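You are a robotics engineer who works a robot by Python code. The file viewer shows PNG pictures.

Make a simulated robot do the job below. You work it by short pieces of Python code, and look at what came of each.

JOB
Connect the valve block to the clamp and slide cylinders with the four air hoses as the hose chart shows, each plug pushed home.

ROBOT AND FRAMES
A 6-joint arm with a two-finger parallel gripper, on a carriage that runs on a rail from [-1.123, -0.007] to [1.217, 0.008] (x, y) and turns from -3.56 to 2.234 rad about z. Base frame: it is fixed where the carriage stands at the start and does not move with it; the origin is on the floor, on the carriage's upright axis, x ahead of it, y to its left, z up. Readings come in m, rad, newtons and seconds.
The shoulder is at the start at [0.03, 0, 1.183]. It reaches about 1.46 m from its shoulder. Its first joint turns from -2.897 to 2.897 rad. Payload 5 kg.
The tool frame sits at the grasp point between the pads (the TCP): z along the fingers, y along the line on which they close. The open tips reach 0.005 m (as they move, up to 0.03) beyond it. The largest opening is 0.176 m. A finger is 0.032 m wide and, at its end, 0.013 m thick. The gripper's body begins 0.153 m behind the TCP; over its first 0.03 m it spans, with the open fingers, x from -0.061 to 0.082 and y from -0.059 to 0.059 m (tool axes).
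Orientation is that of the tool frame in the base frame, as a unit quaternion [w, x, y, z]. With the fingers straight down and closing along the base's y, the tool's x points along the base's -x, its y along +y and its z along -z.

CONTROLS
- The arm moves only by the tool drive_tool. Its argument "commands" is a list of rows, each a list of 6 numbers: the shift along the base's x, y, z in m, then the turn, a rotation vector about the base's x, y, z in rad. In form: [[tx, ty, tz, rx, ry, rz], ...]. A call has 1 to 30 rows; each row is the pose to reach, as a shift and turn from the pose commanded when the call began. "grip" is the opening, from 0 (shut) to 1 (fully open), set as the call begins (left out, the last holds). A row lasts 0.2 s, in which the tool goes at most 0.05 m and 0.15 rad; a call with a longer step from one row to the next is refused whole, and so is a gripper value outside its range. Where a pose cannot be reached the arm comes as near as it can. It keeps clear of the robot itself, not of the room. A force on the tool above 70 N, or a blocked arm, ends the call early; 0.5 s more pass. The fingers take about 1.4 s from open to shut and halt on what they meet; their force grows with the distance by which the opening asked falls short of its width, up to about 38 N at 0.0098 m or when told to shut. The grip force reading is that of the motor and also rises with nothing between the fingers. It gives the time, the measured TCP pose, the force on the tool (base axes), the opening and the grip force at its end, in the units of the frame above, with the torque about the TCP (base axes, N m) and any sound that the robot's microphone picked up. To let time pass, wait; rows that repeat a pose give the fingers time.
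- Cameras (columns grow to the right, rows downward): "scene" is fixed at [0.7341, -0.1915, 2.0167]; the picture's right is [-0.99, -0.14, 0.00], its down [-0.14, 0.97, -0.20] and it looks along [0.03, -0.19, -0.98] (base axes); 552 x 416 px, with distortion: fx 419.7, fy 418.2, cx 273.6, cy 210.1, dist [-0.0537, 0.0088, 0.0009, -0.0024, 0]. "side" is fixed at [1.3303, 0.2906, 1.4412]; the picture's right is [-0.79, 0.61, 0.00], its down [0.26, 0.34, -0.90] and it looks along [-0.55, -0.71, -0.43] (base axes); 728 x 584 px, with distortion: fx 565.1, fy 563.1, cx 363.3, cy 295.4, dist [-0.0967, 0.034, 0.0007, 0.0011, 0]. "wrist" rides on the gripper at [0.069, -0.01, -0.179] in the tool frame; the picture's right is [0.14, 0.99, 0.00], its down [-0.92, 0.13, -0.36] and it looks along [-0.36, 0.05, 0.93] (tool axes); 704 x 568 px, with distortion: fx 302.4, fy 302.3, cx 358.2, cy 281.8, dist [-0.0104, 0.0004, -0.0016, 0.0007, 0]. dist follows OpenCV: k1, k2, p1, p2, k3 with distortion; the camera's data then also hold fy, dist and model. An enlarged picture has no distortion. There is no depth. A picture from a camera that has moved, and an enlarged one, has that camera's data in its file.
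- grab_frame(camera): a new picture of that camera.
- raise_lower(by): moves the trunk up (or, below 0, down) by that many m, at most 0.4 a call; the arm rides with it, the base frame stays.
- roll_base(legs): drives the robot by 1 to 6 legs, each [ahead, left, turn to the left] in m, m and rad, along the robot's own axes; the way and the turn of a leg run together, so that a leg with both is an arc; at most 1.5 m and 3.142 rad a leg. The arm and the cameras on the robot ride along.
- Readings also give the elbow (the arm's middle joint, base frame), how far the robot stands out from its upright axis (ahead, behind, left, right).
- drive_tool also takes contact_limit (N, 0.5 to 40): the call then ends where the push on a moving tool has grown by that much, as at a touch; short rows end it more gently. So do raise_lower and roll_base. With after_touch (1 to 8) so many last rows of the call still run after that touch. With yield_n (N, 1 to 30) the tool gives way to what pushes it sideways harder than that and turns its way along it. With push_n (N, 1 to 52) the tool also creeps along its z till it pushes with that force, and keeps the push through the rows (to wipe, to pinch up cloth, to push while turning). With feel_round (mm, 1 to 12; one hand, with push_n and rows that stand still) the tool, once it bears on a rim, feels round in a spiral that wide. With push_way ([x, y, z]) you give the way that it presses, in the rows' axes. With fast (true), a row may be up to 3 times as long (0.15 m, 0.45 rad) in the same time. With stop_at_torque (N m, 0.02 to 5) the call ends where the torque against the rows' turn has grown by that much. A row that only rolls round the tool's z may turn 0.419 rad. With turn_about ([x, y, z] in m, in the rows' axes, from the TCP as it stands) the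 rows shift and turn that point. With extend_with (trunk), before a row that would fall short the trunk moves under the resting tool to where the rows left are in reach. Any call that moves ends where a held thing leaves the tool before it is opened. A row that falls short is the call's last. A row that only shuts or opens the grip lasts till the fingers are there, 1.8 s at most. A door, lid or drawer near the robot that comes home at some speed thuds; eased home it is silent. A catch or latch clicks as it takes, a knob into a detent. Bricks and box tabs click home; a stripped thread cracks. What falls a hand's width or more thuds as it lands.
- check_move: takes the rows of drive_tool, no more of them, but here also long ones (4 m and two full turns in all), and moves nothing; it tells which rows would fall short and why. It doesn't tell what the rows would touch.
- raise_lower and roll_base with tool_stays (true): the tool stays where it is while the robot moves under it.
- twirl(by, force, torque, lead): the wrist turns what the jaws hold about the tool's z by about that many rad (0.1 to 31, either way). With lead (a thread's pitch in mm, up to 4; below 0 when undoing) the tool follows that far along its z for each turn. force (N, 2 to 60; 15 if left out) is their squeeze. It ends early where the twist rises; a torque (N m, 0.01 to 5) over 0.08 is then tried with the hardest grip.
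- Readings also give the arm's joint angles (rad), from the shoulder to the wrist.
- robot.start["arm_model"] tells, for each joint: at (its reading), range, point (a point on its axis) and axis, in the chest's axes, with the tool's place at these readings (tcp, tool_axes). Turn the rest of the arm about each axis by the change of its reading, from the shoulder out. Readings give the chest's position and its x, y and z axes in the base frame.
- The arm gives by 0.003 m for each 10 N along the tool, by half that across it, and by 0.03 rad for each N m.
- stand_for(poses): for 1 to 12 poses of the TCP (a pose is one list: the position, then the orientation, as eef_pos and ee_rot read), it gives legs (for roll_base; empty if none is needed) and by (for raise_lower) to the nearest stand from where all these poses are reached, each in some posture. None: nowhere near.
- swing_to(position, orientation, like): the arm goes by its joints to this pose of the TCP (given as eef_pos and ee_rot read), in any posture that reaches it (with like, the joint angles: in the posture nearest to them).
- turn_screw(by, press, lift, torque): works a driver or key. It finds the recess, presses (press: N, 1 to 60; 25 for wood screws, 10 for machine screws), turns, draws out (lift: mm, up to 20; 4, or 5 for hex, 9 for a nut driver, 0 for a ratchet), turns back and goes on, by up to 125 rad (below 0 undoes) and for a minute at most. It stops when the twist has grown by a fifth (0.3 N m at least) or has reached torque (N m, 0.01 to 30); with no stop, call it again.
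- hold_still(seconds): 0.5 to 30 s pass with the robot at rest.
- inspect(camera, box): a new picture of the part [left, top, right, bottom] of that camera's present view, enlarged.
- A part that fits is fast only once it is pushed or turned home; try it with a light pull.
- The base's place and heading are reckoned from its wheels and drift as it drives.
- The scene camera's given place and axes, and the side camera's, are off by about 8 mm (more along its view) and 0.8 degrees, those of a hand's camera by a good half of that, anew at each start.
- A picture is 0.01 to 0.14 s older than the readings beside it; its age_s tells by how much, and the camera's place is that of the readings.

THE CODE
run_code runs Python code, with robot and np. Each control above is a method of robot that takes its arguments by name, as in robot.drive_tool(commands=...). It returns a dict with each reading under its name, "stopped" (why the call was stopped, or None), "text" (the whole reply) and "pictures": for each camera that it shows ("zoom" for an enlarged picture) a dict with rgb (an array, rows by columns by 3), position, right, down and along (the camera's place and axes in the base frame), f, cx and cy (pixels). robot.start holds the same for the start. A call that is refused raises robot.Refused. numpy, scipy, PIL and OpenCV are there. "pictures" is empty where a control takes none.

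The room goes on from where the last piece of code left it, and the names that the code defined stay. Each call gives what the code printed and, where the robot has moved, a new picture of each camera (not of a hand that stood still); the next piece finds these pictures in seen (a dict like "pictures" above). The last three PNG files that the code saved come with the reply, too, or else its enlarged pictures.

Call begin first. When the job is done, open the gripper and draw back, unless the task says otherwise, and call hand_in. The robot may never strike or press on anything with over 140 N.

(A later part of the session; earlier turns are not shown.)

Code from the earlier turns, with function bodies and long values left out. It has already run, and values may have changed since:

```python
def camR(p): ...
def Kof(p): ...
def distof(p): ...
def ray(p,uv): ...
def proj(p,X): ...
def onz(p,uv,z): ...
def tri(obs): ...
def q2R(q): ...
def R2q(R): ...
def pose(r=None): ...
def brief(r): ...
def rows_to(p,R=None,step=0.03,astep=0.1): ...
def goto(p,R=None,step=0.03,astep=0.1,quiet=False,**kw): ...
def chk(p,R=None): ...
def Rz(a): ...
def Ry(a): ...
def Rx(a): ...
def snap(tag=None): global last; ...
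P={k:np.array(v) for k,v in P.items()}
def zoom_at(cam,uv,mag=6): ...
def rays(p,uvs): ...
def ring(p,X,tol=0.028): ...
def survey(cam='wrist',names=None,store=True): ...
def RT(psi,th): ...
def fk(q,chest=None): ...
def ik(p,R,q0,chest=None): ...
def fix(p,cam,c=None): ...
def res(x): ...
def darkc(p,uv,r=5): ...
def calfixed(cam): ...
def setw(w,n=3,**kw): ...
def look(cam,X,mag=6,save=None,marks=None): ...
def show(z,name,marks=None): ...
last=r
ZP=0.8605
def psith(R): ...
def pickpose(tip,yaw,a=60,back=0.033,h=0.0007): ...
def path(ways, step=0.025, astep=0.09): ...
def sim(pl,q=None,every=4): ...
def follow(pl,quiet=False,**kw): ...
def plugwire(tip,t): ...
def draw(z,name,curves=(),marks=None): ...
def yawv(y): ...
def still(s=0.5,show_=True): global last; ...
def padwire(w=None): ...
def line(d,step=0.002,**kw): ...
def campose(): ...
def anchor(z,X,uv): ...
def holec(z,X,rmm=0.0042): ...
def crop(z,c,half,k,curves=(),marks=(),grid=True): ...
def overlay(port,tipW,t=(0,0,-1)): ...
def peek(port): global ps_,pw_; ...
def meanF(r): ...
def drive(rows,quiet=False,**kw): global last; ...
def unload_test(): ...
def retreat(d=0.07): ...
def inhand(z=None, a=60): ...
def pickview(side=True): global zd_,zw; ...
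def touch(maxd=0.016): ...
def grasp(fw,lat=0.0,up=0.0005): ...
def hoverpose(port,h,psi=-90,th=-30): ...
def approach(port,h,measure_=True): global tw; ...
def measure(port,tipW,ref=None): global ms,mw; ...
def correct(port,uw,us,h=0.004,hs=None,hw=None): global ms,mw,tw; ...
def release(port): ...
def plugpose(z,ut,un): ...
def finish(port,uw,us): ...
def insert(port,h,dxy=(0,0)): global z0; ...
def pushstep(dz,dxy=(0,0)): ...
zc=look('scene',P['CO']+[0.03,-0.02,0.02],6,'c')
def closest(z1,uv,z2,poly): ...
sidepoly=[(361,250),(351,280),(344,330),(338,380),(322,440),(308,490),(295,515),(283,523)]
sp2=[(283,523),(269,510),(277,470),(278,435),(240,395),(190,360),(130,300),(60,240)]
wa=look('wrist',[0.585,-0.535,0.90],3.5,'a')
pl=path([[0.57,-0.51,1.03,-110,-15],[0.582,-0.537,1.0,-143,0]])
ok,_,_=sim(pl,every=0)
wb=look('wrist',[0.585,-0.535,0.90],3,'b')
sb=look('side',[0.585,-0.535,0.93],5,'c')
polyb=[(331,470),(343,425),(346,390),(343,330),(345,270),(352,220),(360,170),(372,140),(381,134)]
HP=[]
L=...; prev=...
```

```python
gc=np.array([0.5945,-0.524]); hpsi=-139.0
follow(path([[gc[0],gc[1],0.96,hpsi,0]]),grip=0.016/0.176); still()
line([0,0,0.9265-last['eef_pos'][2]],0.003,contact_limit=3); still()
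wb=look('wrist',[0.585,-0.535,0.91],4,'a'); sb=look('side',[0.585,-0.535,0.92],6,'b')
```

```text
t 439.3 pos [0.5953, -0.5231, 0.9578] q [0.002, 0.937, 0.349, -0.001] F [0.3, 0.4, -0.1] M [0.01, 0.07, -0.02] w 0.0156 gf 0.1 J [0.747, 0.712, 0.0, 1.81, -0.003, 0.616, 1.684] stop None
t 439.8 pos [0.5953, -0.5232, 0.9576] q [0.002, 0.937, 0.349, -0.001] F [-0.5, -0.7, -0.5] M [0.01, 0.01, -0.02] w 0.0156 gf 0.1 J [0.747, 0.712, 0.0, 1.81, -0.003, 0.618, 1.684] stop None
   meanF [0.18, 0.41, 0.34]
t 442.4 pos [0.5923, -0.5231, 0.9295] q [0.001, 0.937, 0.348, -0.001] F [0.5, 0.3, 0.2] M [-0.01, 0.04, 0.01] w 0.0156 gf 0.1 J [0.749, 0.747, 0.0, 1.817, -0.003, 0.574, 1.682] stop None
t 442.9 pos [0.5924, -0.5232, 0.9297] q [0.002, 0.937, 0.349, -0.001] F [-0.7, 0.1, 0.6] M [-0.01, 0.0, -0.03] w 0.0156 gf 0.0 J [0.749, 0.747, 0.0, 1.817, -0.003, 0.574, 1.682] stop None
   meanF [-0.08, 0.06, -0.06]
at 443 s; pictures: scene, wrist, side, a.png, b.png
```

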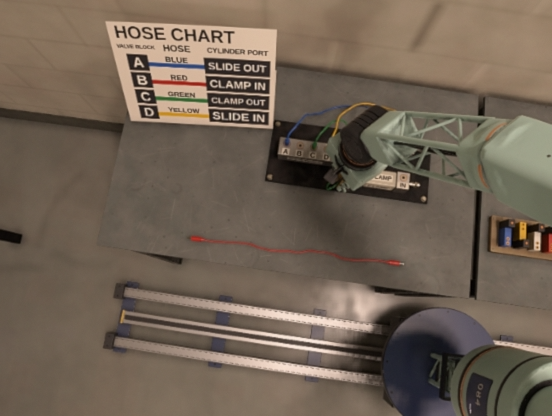

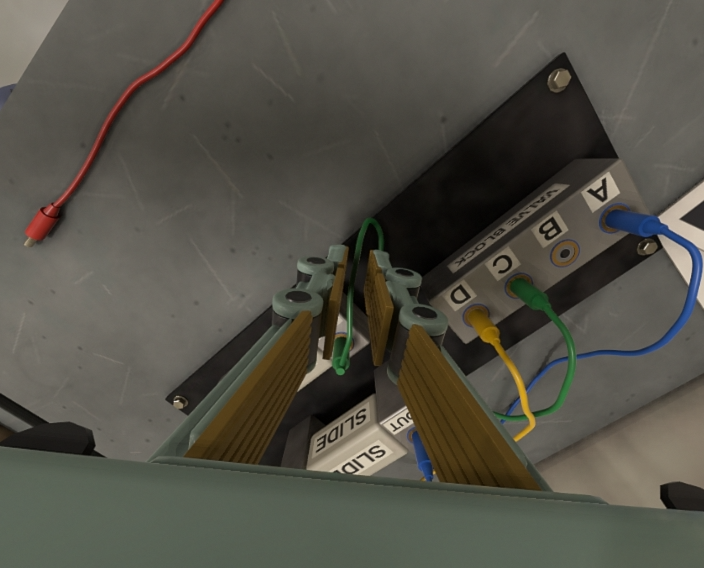

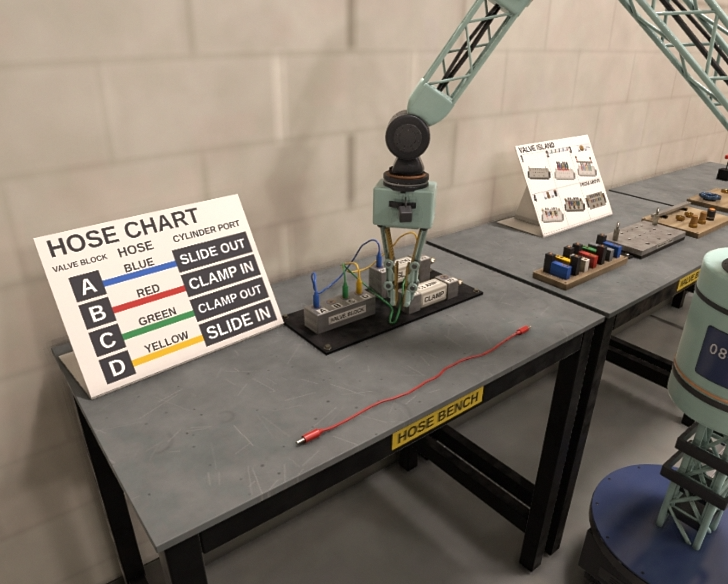

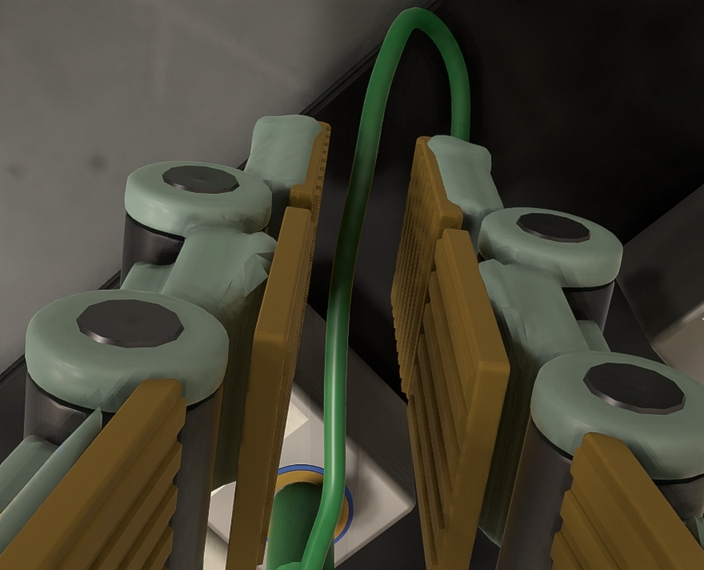

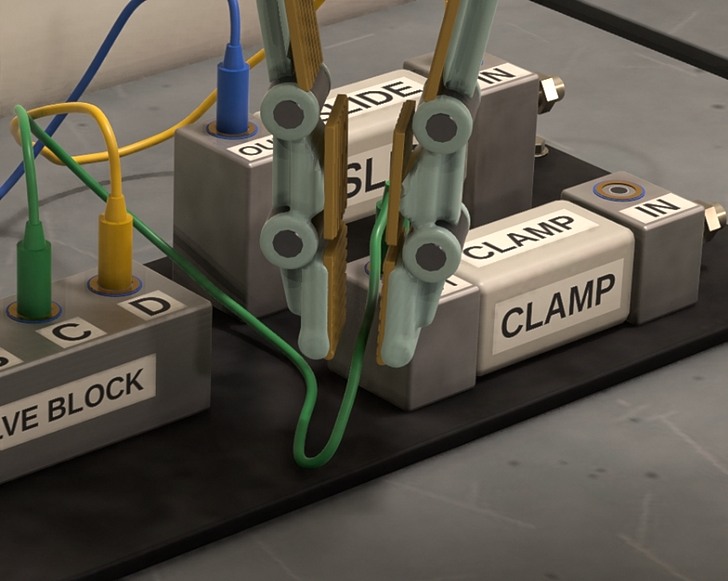

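```python
p0,R0=pose(); drive([np.r_[-0.001*R0[:,1]+[0,0,-0.002],0,0,0]]*2,quiet=True)
setw(0.0015,3)
u=np.array([np.cos(np.radians(41)),np.sin(np.radians(41)),0])
p0,R0=pose()
w1=p0-0.005*u+[0,0,0.02]; w2=p0-0.014*u+[0,0,0.048]
follow(path([[*w1,hpsi,0],[*w2,hpsi,0]],step=0.004),contact_limit=3); still()
wb=look('wrist',P['CO']+[0.01,0.01,0.05],3,'a'); sb=look('side',[0.585,-0.545,0.94],6,'b')
```

```text
t 444.7 pos [0.5934, -0.5229, 0.9259] q [0.002, 0.937, 0.349, -0.001] F [0.3, 0.4, -0.2] M [0.0, 0.01, 0.0] w 0.0027 gf 38.2 J [0.747, 0.749, 0.0, 1.82, -0.003, 0.567, 1.684] stop None
t 447.9 pos [0.5827, -0.5316, 0.9742] q [-0.002, 0.937, 0.349, 0.002] F [0.0, -0.5, 0.3] M [0.01, -0.03, 0.0] w 0.0027 gf 37.3 J [0.768, 0.693, 0.0, 1.806, 0.009, 0.644, 1.653] stop None
t 448.4 pos [0.5827, -0.5316, 0.974] q [-0.001, 0.937, 0.349, 0.001] F [-0.5, 0.2, -0.5] M [0.0, 0.01, 0.01] w 0.0027 gf 37.3 J [0.768, 0.693, 0.0, 1.805, 0.007, 0.646, 1.655] stop None
   meanF [0.12, 0.19, -0.32]
at 448 s; pictures: scene, wrist, side, a.png, b.png
```

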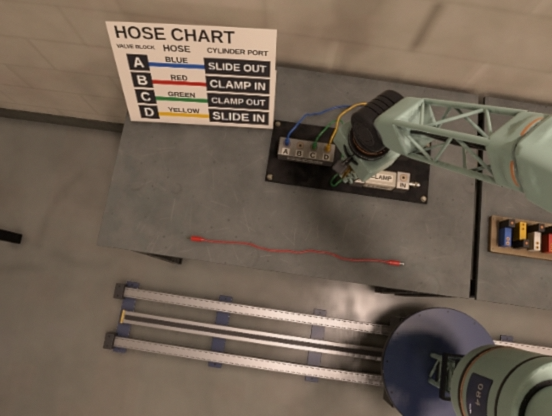

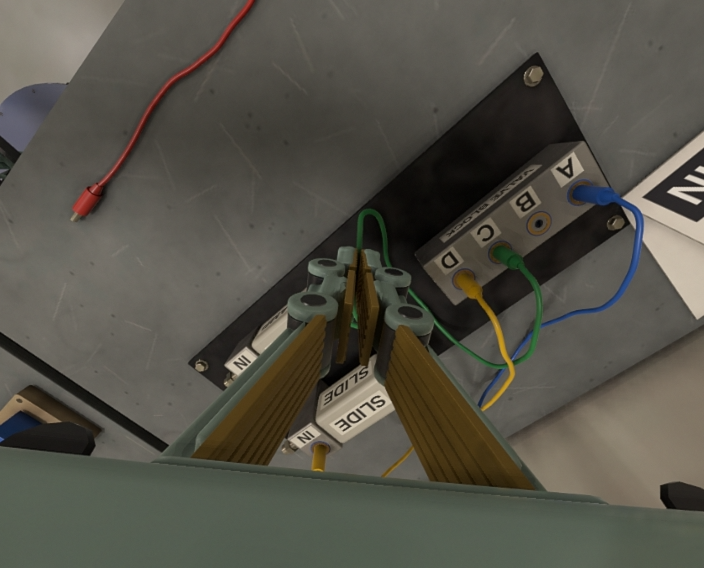

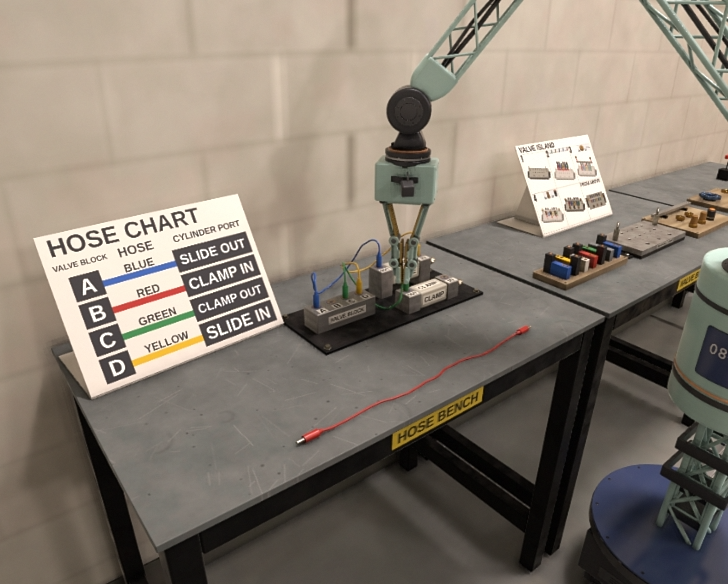

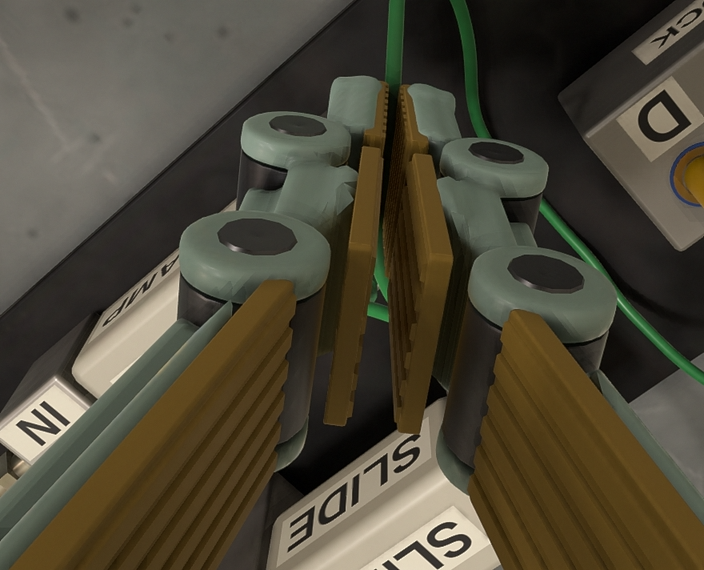

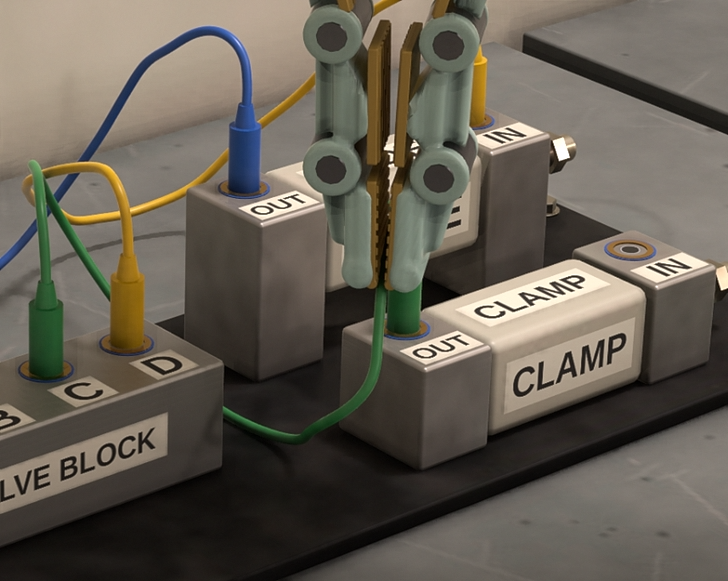

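```python
p0,R0=pose()
follow(path([[*(p0-0.012*u+[0,0,0.017]),hpsi,0]],step=0.003),contact_limit=2.5); still(1.5)
sc=look('side',[0.56,-0.555,0.95],6,'c')
setw(0.02,3)
line([0,0,0.07],0.008); still(1.0)
wb=look('wrist',P['CO']+[0.01,0.01,0.04],3,'a'); sb=look('side',[0.585,-0.545,0.94],6,'b')
```

```text
t 450.2 pos [0.5724, -0.5399, 0.9921] q [-0.002, 0.936, 0.353, 0.003] F [-0.6, -0.3, -0.1] M [0.02, -0.06, 0.0] w 0.0027 gf 38.0 J [0.785, 0.67, 0.0, 1.803, 0.01, 0.667, 1.627] stop None
t 451.7 pos [0.5728, -0.5399, 0.9918] q [-0.001, 0.935, 0.354, 0.002] F [0.7, -0.8, -0.4] M [0.0, 0.0, 0.0] w 0.0027 gf 38.0 J [0.785, 0.67, 0.0, 1.803, 0.009, 0.668, 1.628] stop None
   meanF [-0.14, 0.25, -0.42]
t 452.9 pos [0.5728, -0.5399, 0.9918] q [-0.001, 0.935, 0.354, 0.002] F [-0.1, 0.5, 0.2] M [-0.01, 0.0, 0.01] w 0.0204 gf 0.0 J [0.785, 0.67, 0.0, 1.803, 0.009, 0.668, 1.628] stop None
t 455.1 pos [0.5725, -0.5415, 1.0616] q [-0.001, 0.935, 0.354, 0.002] F [-0.6, 0.7, -0.5] M [0.0, -0.04, 0.02] w 0.0204 gf 0.0 J [0.785, 0.599, 0.0, 1.761, 0.007, 0.782, 1.628] stop None
t 456.1 pos [0.5725, -0.5411, 1.0621] q [-0.001, 0.935, 0.354, 0.002] F [0.6, 0.4, 0.2] M [-0.01, -0.03, 0.03] w 0.0204 gf 0.0 J [0.785, 0.599, 0.0, 1.761, 0.007, 0.784, 1.63] stop None
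   meanF [-0.23, 0.01, 0.19]
at 456 s; pictures: scene, wrist, side, c.png, a.png, b.png
```

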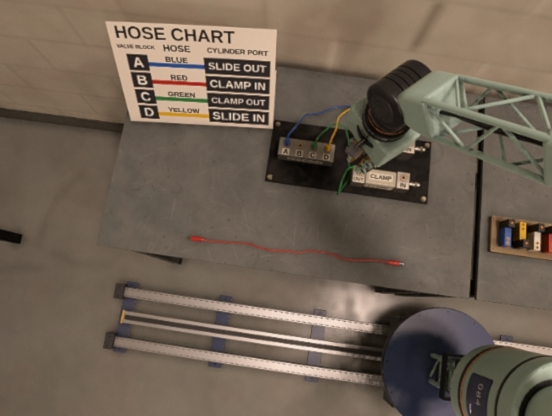

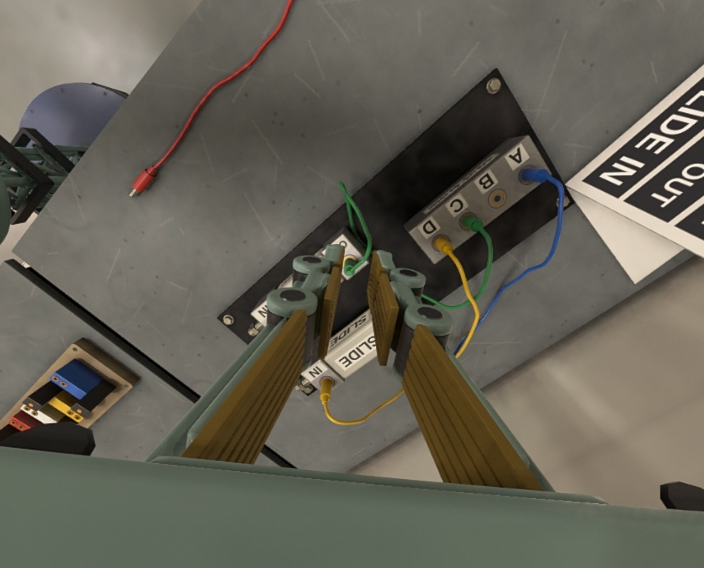

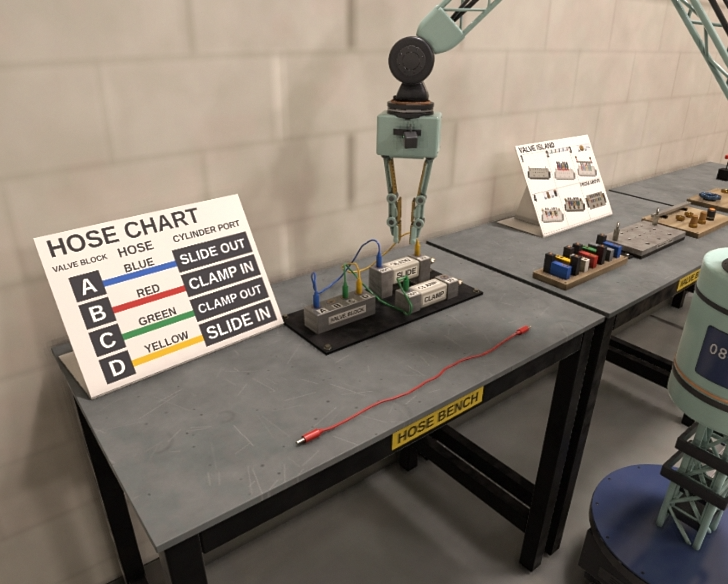

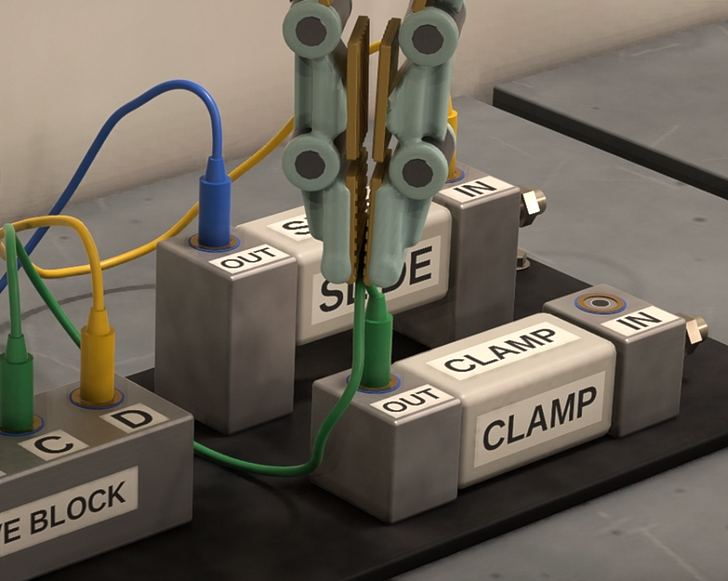

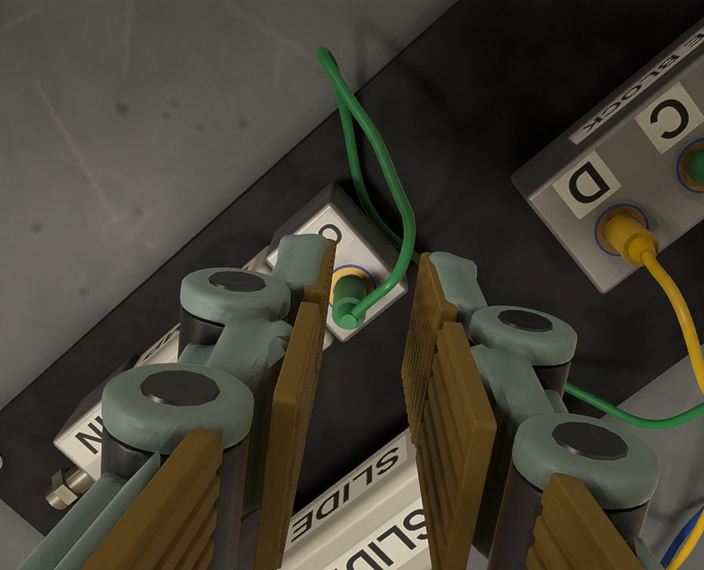

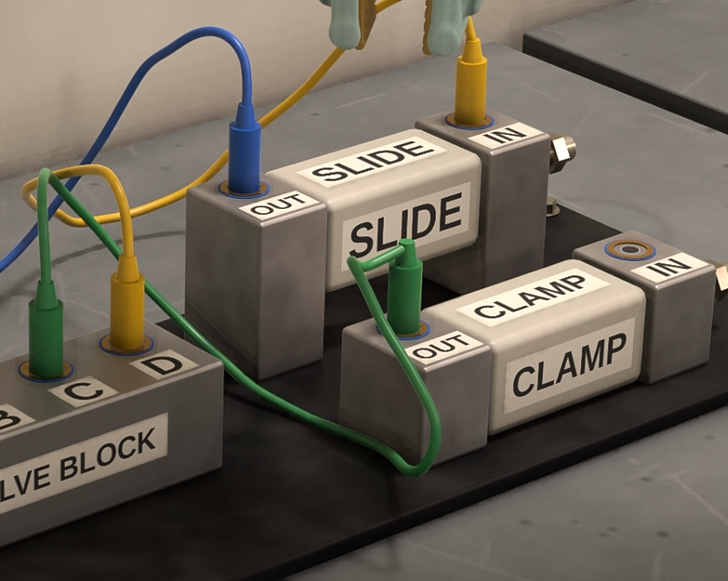

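```python
wb0=wb; sb0=sb
pl=path([[0.52,-0.50,1.06,-100,-20],[0.50,-0.50,1.03,-90,-25]]); ok,_,_=sim(pl,every=0)
if ok: follow(pl,grip=0.08/0.176); still()
wa=look('wrist',[0.57,-0.54,0.915],3.5,'a'); zc=look('scene',[0.57,-0.54,0.915],6,'b')
```

```text
ok True max step 0.19 end [ 0.6525  0.4937  0.      2.2005 -1.1241  0.3815  1.9647]
t 459.0 pos [0.5006, -0.4986, 1.0293] q [0.156, 0.69, 0.69, -0.152] F [-0.2, 0.3, 0.6] M [0.02, 0.0, 0.02] w 0.0804 gf 0.1 J [0.651, 0.494, 0.0, 2.206, -1.155, 0.374, 1.997] stop None
t 459.5 pos [0.5004, -0.4985, 1.0294] q [0.155, 0.691, 0.69, -0.153] F [0.8, -0.4, -0.5] M [0.02, -0.02, 0.01] w 0.0804 gf 0.2 J [0.651, 0.494, 0.0, 2.204, -1.145, 0.377, 1.99] stop None
   meanF [-0.12, -0.03, 0.19]
at 459 s; pictures: scene, wrist, side, a.png, b.png
```

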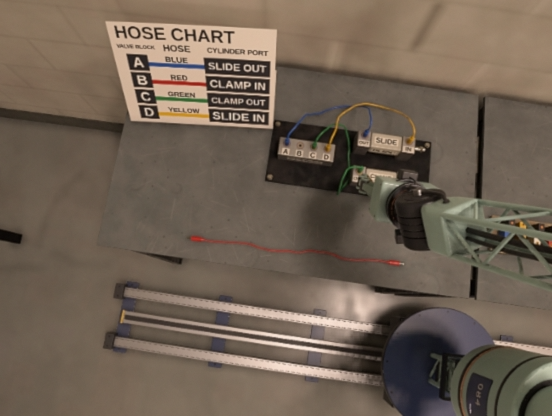

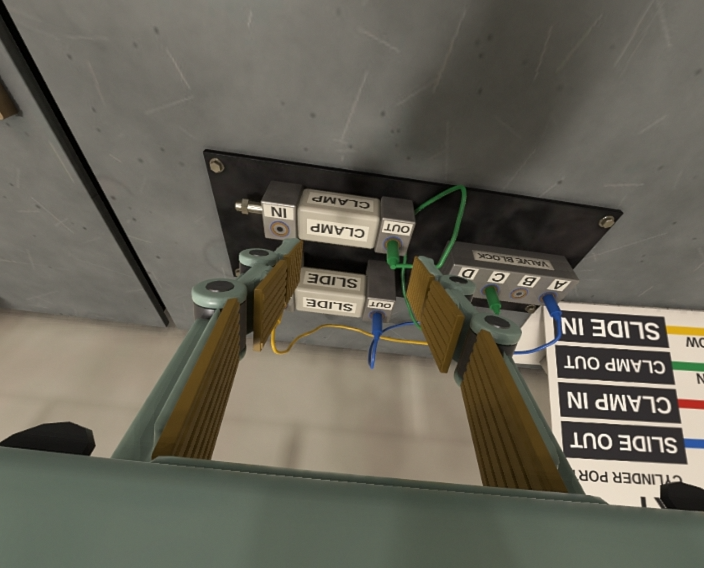

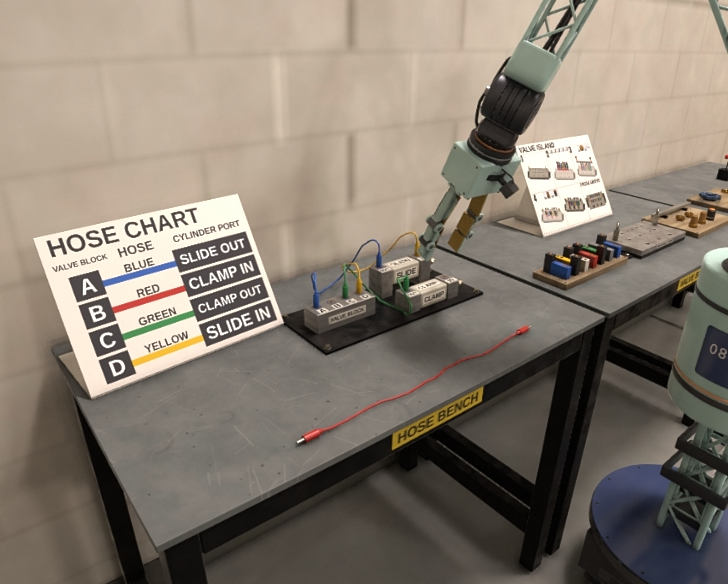

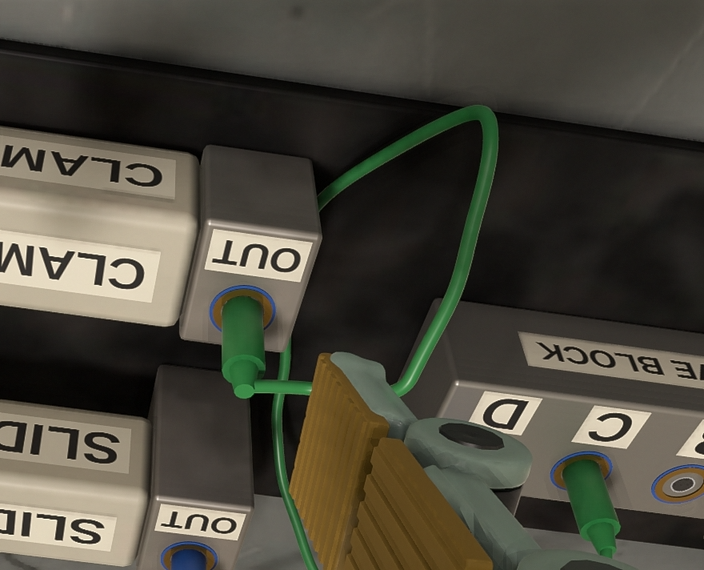

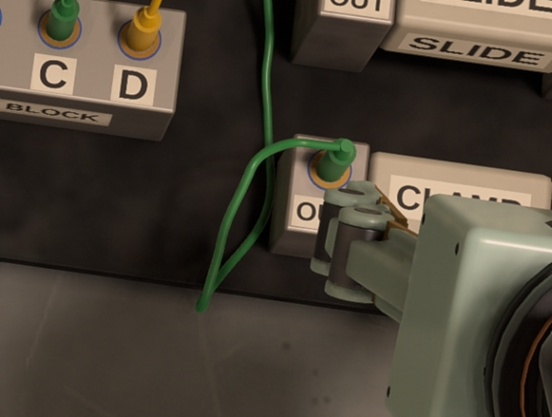

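```python
polys=[(402,250),(378,262),(360,266),(353,262),(358,276),(375,305),(400,350),(425,395),(435,430),(430,460),(415,471)]
polyc=[(340,146),(300,143),(270,150),(250,170),(232,210),(218,255),(204,305)]
for nm,z2,poly in [('side',sb0,polys),('scene',zc,polyc)]:
  prev=None;L=0;HP=[]
  for uv in [(254,386),(310,388),(400,390),(425,355),(455,295),(472,235),(486,170),(489,122)]:
    er,X=closest(wa,uv,z2,poly); L+=0 if prev is None else np.linalg.norm(X-prev); prev=X; HP.append(X); print(nm,uv,X,round(er,4),round(L,3))
```

```text
side (254, 386) [ 0.5504 -0.5817  0.9188] 0.0001 0
side (310, 388) [ 0.5643 -0.569   0.9303] 0.0 0.022
side (400, 390) [ 0.5838 -0.55    0.947 ] 0.0 0.054
side (425, 355) [ 0.588  -0.5395  0.9432] 0.0001 0.066
side (455, 295) [ 0.5918 -0.5235  0.9358] 0.0 0.084
side (472, 235) [ 0.5932 -0.5102  0.9263] 0.0001 0.1
side (486, 170) [ 0.594  -0.4971  0.9154] 0.0001 0.117
side (489, 122) [ 0.5954 -0.4912  0.9004] 0.0 0.134
scene (254, 386) [ 0.5462 -0.5661  0.9358] 0.0 0
scene (310, 388) [ 0.5632 -0.5655  0.9339] 0.0001 0.017
scene (400, 390) [ 0.5833 -0.5487  0.9483] 0.0001 0.047
scene (425, 355) [ 0.5878 -0.5389  0.9436] 0.0001 0.059
scene (455, 295) [ 0.5916 -0.5232  0.9362] 0.0001 0.077
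scene (472, 235) [ 0.5931 -0.5099  0.9267] 0.0002 0.093
scene (486, 170) [ 0.5941 -0.4969  0.9152] 0.0002 0.11
scene (489, 122) [ 0.5943 -0.4911  0.9026] 0.001 0.124
at 459 s; pictures: none, as the robot has not moved
```

```python
hp=np.array([0.5922,-0.517,0.931]); G=np.array([0,0,0.016]); hpsi=-100
Rg=RT(hpsi,-45); pg=hp-Rg@G
pl=path([[0.55,-0.47,1.02,-95,-40],[*(pg-0.05*Rg[:,2]),hpsi,-45],[*(pg-0.025*Rg[:,2]),hpsi,-45]]); ok,_,_=sim(pl,every=0)
if ok: follow(pl,grip=0.018/0.176); still()
p0,_=pose(); line(pg-p0,0.003,contact_limit=3); still()
wa=look('wrist',hp,4,'a'); sb=look('side',hp+[-0.01,-0.01,0],6,'b')
```

```text
ok True max step 0.21 end [ 0.3992  0.7496  0.      2.0864 -1.4802  0.7645  2.7039]
t 461.7 pos [0.5981, -0.4882, 0.9599] q [0.247, 0.707, 0.593, -0.295] F [0.6, 0.4, 0.1] M [-0.07, -0.01, 0.0] w 0.0182 gf 0.1 J [0.396, 0.752, 0.0, 2.084, -1.48, 0.768, 2.704] stop None
t 462.2 pos [0.5979, -0.4883, 0.9601] q [0.247, 0.707, 0.595, -0.293] F [0.4, 0.2, 0.4] M [0.01, 0.03, -0.03] w 0.0178 gf 0.0 J [0.398, 0.75, 0.0, 2.086, -1.484, 0.766, 2.707] stop None
   meanF [0.28, 0.11, 0.16]
t 464.4 pos [0.5947, -0.5059, 0.9428] q [0.247, 0.707, 0.595, -0.293] F [0.9, 0.3, 1.3] M [-0.01, 0.03, -0.04] w 0.018 gf 0.1 J [0.424, 0.778, 0.0, 2.077, -1.527, 0.757, 2.733] stop None
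t 464.9 pos [0.5946, -0.5058, 0.9433] q [0.247, 0.707, 0.595, -0.293] F [0.2, 0.4, 0.1] M [-0.01, 0.0, 0.0] w 0.0176 gf 0.2 J [0.424, 0.778, 0.0, 2.079, -1.529, 0.757, 2.735] stop None
   meanF [0.0, 0.13, -0.02]
at 465 s; pictures: scene, wrist, side, a.png, b.png
```

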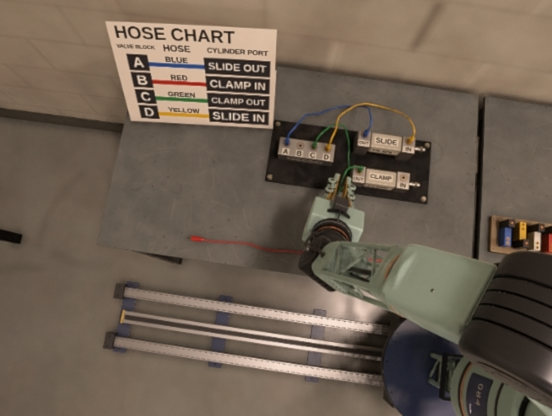

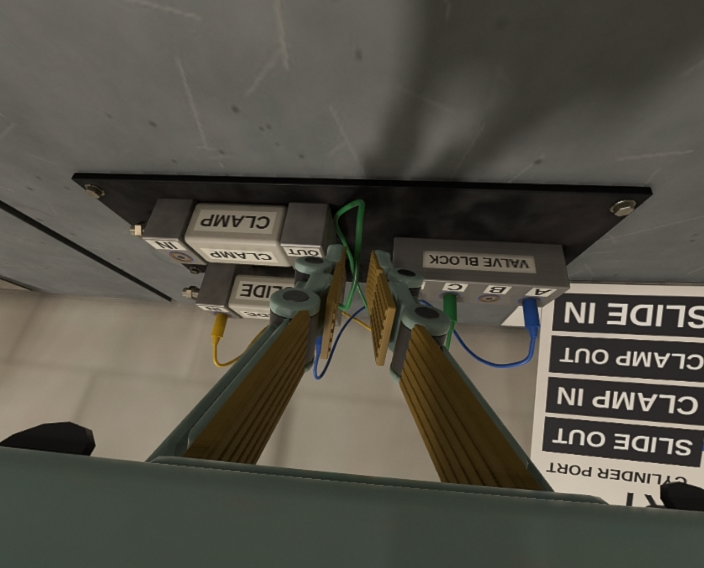

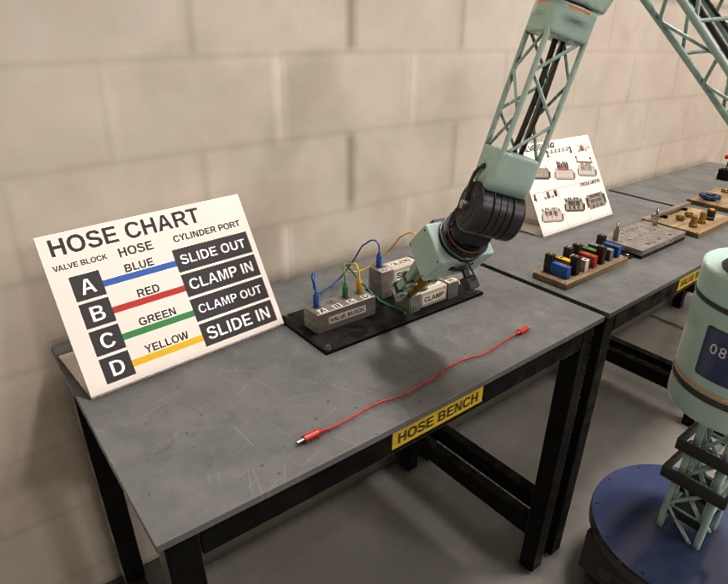

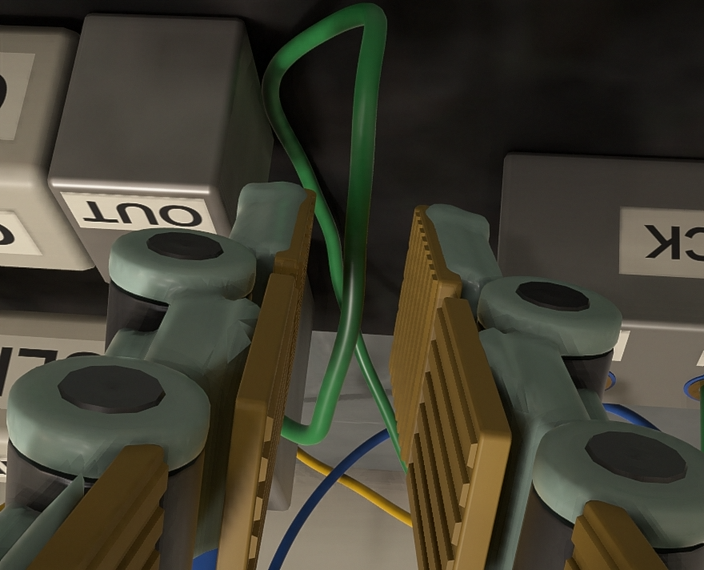

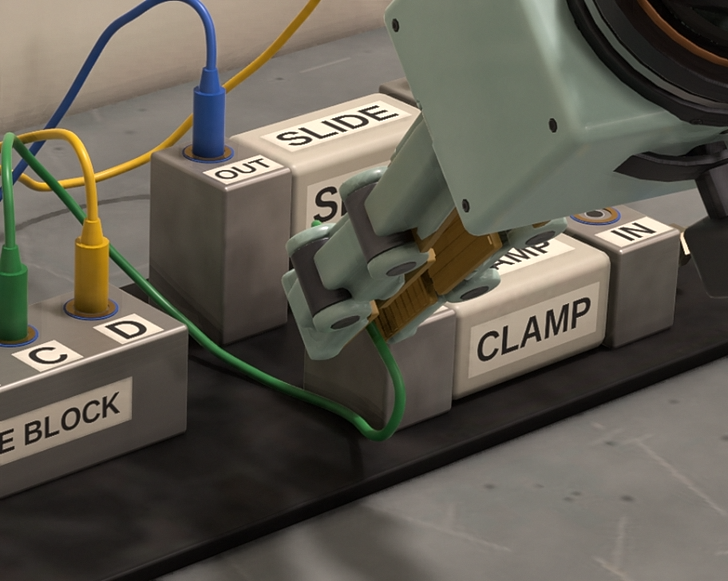

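```python
setw(0.0015,3)
NE=np.array([-0.016,0,0.021]); piv=P['CO']+[0,0,0.0315]
p0,R0=pose(); v0=p0+R0@NE-piv; print(v0,np.linalg.norm(v0))
v1=np.array([0.006,0.018,0.062]); ways=[]
for s_ in np.linspace(0,1,7)[1:]:
    v=v0*(1-s_)+v1*s_; v=v/np.linalg.norm(v)*(np.linalg.norm(v0)*(1-s_**0.5)+np.linalg.norm(v1)*s_**0.5)
    th=-45+60*s_; ways.append([*(piv+v-RT(hpsi,th)@NE),hpsi,th])
pl=path(ways,step=0.006,astep=0.05); ok,_,_=sim(pl,every=0)
if ok: follow(pl,contact_limit=2.5); still()
sb=look('side',piv+[0.01,0.01,0.02],6,'a')
line([0,0,0.006],0.001,contact_limit=1.5); still(1.0)
sb=look('side',piv+[0.01,0.01,0.02],6,'b')
```

```text
t 466.0 pos [0.5946, -0.5053, 0.9422] q [0.247, 0.707, 0.595, -0.293] F [-1.0, 0.0, -0.4] M [-0.02, 0.02, -0.02] w 0.0026 gf 37.2 J [0.424, 0.778, 0.0, 2.079, -1.529, 0.757, 2.735] stop None
[0.046  0.0338 0.0017] 0.057068290962178254
ok True max step 0.13 end [0.8868 0.6901 0.     1.6998 0.2452 0.9395 0.6947]
t 471.3 pos [0.552, -0.5374, 1.0247] q [-0.084, 0.761, 0.636, 0.099] F [-1.3, -0.1, -1.5] M [0.01, -0.03, 0.0] w 0.0026 gf 38.0 J [0.887, 0.689, 0.0, 1.698, 0.243, 0.939, 0.702] stop None
t 471.8 pos [0.5519, -0.5377, 1.0248] q [-0.084, 0.761, 0.636, 0.098] F [0.2, 0.3, -1.2] M [0.03, 0.02, -0.05] w 0.0026 gf 37.6 J [0.887, 0.691, 0.0, 1.696, 0.243, 0.942, 0.702] stop None
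   meanF [0.04, -0.4, -0.42]
t 473.7 pos [0.5507, -0.538, 1.0284] q [-0.084, 0.761, 0.636, 0.098] F [-0.4, 0.4, -0.9] M [0.01, 0.0, -0.02] w 0.0026 gf 37.8 J [0.887, 0.686, 0.0, 1.696, 0.241, 0.946, 0.702] stop stopped in row 6: the force on the tool changed by as much as was asked; the commanded pose now lies on the row's line, as far along as the tool got
  >> ["stopped in row 6: the force on the tool changed by as much as was asked; the commanded pose now lies on the row's line, as far along as the tool got"]
t 474.7 pos [0.5507, -0.5379, 1.0285] q [-0.084, 0.761, 0.636, 0.098] F [0.0, 0.3, -1.2] M [0.06, 0.02, -0.01] w 0.0026 gf 37.7 J [0.887, 0.686, 0.0, 1.696, 0.241, 0.946, 0.703] stop None
   meanF [-0.34, -0.1, -1.51]
at 475 s; pictures: scene, wrist, side, a.png, b.png
```

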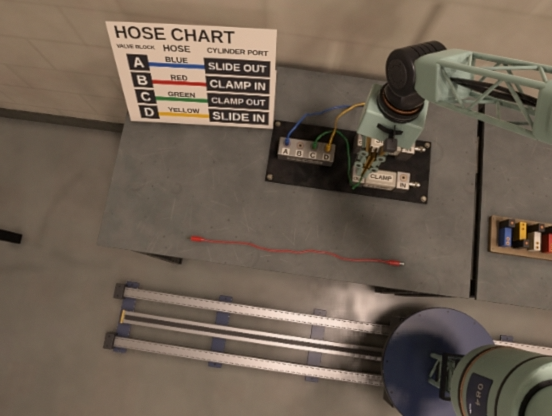

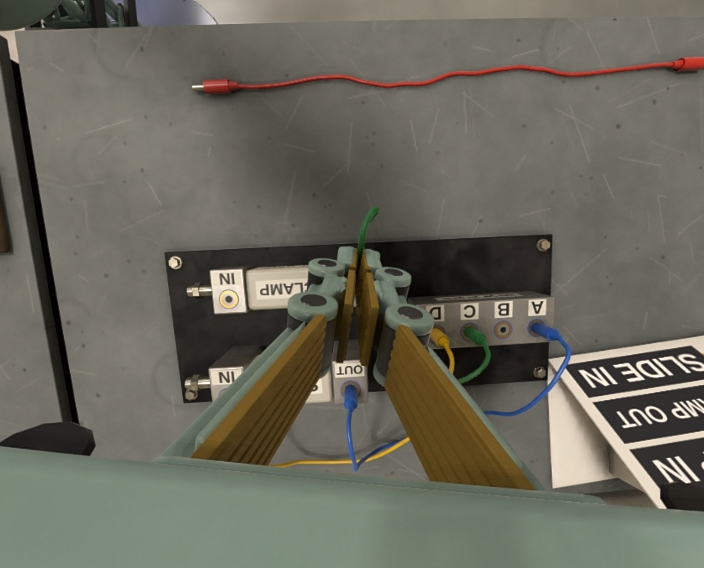

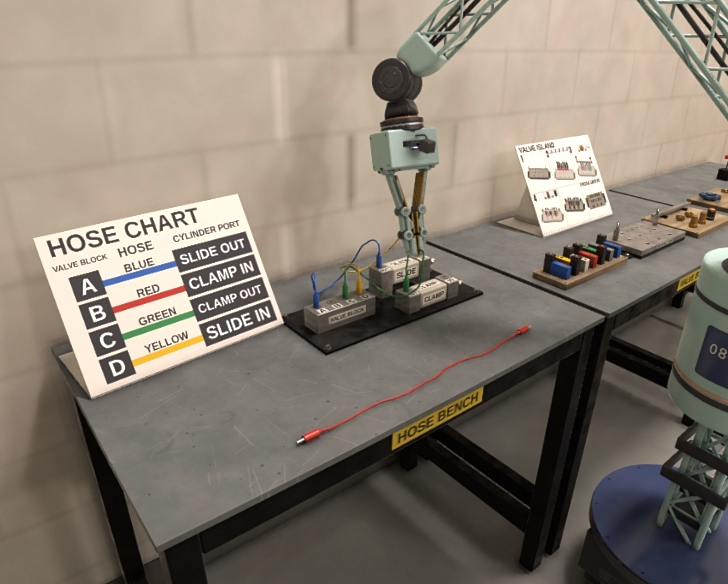

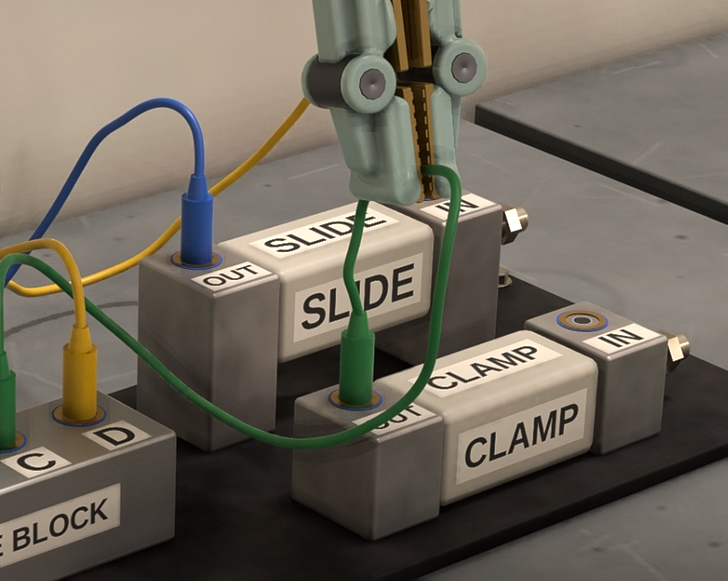

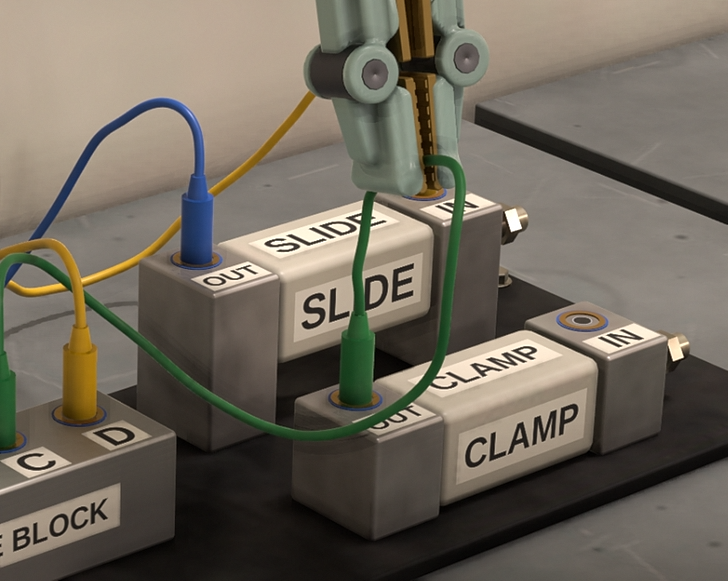

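```python
line([0.002,0.002,-0.004],0.001); still(1.0)
setw(0.02,4)
p0,R0=pose(); line(-R0[:,2]*0.07,0.007); still(1.5)
sb=look('side',piv+[0.01,0.01,0.0],5,'b'); wb=look('wrist',piv,3,'a')
```

```text
t 476.0 pos [0.5544, -0.5369, 1.024] q [-0.084, 0.761, 0.636, 0.098] F [-0.5, -0.2, -1.1] M [0.02, 0.02, 0.01] w 0.0026 gf 38.2 J [0.883, 0.689, 0.0, 1.698, 0.243, 0.941, 0.703] stop None
t 477.0 pos [0.5529, -0.5362, 1.0233] q [-0.084, 0.761, 0.636, 0.098] F [-0.9, 0.2, -0.2] M [0.0, 0.0, 0.02] w 0.0026 gf 37.3 J [0.883, 0.689, 0.0, 1.7, 0.243, 0.939, 0.703] stop None
   meanF [0.0, 0.12, -0.16]
t 478.2 pos [0.5529, -0.5362, 1.0233] q [-0.084, 0.761, 0.636, 0.098] F [0.4, -0.9, 0.6] M [0.0, 0.02, -0.03] w 0.0207 gf 0.0 J [0.883, 0.689, 0.0, 1.7, 0.243, 0.939, 0.703] stop None
t 480.5 pos [0.551, -0.5538, 1.0911] q [-0.083, 0.761, 0.636, 0.098] F [0.2, 0.4, 0.7] M [-0.03, 0.0, -0.02] w 0.0207 gf 0.0 J [0.899, 0.641, 0.0, 1.625, 0.22, 1.061, 0.724] stop None
t 482.0 pos [0.5499, -0.554, 1.0912] q [-0.084, 0.761, 0.636, 0.098] F [-0.6, 0.4, -0.3] M [0.03, -0.01, -0.01] w 0.0207 gf 0.0 J [0.899, 0.641, 0.0, 1.625, 0.22, 1.063, 0.724] stop None
   meanF [-0.17, -0.06, 0.05]
at 482 s; pictures: scene, wrist, side, b.png, a.png
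```

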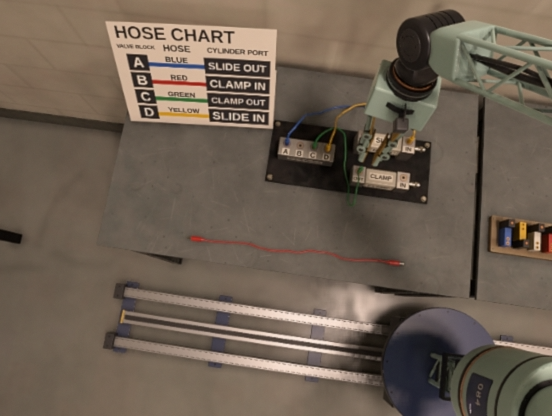

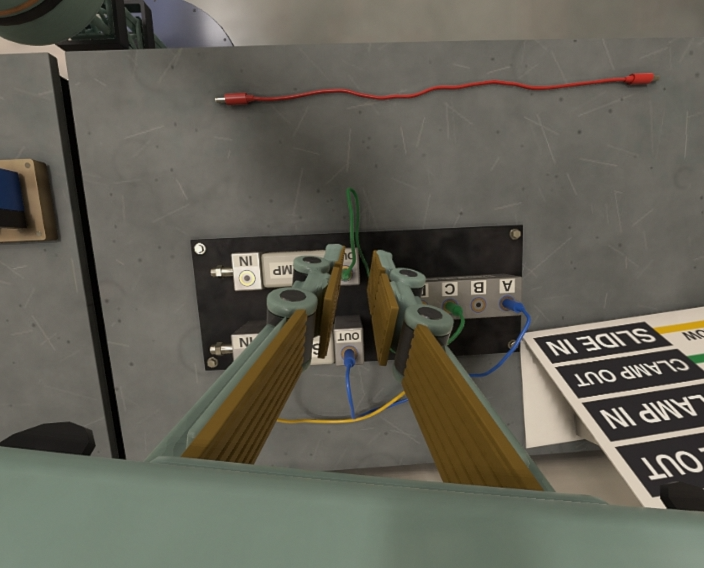

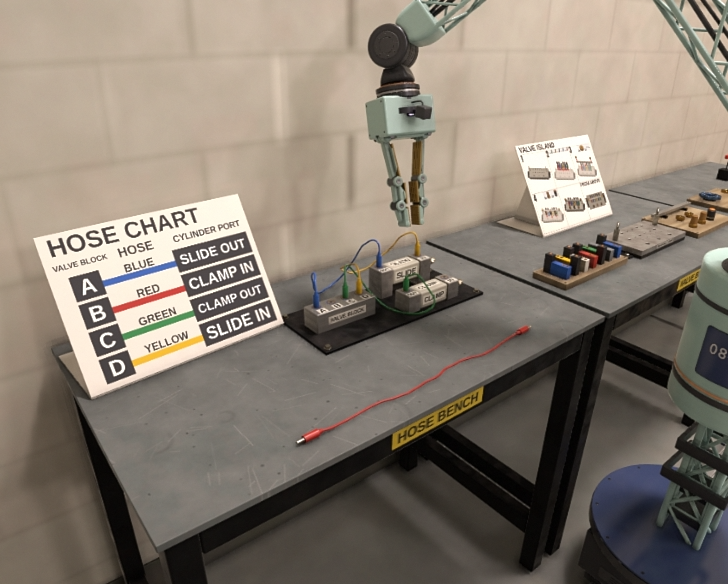

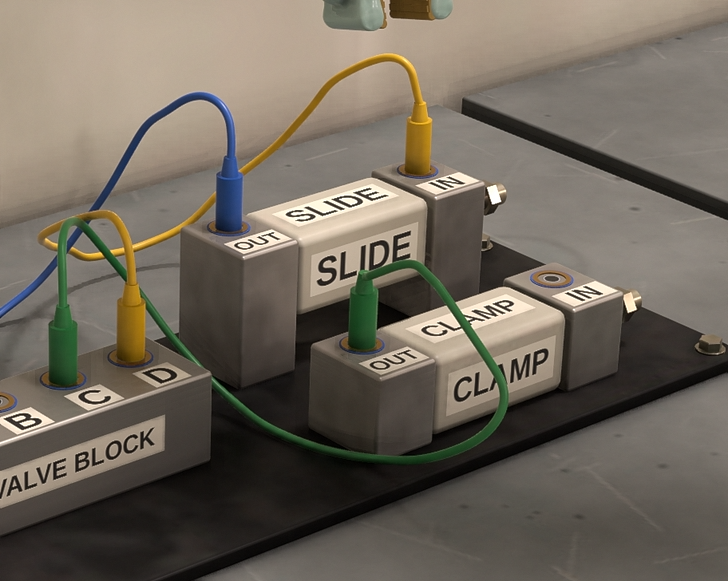

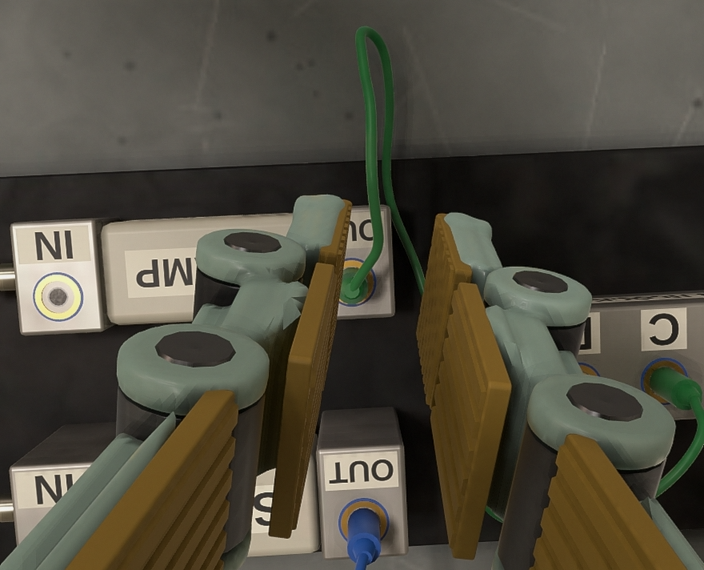

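```python
pl=path([[0.70,-0.44,1.09,-130,0],[0.92,-0.33,1.02,-180,0]]); ok,_,_=sim(pl,every=0)
if ok: follow(pl,grip=0.05/0.176); still()
zw=look('wrist',[0.965,-0.318,ZP],5,'a')
tip=np.array([0.9903,-0.3174,ZP]); yaw=0.5; draw(zw,'a',plugwire(tip,yawv(yaw)))
pp,Rp,psi=pickpose(tip,yaw); pp=pp+[0.0005,0.001,0]
pl=path([[*(pp+[0,0,0.07]),psi,60],[*(pp+[0,0,0.010]),psi,60]],astep=0.05); ok,mx,_=sim(pl,every=3)
```

```text
ok True max step 0.13 end [0.355  0.8762 0.     1.2596 0.0001 1.0058 2.7865]
t 486.3 pos [0.9205, -0.329, 1.021] q [-0.001, 1.0, -0.002, -0.003] F [0.2, -0.8, -0.6] M [0.09, -0.01, 0.0] w 0.0504 gf 0.1 J [0.354, 0.881, 0.0, 1.248, 0.0, 1.019, 2.793] stop None
t 486.8 pos [0.921, -0.3285, 1.0215] q [-0.001, 1.0, 0.0, 0.0] F [-0.3, -0.7, -0.4] M [-0.03, 0.05, -0.03] w 0.0504 gf 0.1 J [0.354, 0.876, 0.0, 1.257, 0.005, 1.009, 2.786] stop None
   meanF [-0.17, 0.24, -0.43]
   0 [ 0.9221 -0.3279  1.0181] [0.3583 0.8565 0.     1.3096 0.022  0.929  2.7701] 0.08 
   3 [ 0.9254 -0.3263  1.0081] [0.3748 0.8095 0.     1.4564 0.1144 0.6931 2.6838] 0.08 
   6 [ 0.9287 -0.3246  0.998 ] [0.3925 0.7796 0.     1.5885 0.2969 0.4673 2.5012] 0.08 
   9 [ 0.932  -0.3229  0.988 ] [0.4108 0.7678 0.     1.7057 0.7659 0.2819 2.0267] 0.22 
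   12 [ 0.9353 -0.3213  0.9779] [0.4293 0.7753 0.     1.8068 1.7311 0.2605 1.0506] 0.33 
   15 [ 0.9386 -0.3196  0.9678] [0.4469 0.8028 0.     1.8897 2.2936 0.4314 0.4721] 0.13 
   18 [ 0.9419 -0.3179  0.9578] [0.4628 0.85   0.     1.9516 2.4949 0.6573 0.25  ] 0.08 
   21 [ 0.9442 -0.3168  0.9311] [0.4719 0.921  0.     1.9748 2.5706 0.8341 0.1524] 0.03 
   23 [ 0.9442 -0.3168  0.8911] [0.4719 0.981  0.     1.9603 2.5917 0.8727 0.1203] 0.03 
ok True max step 0.35 end [0.4719 0.981  0.     1.9603 2.5917 0.8727 0.1203]
at 487 s; pictures: scene, wrist, side, a.png
```

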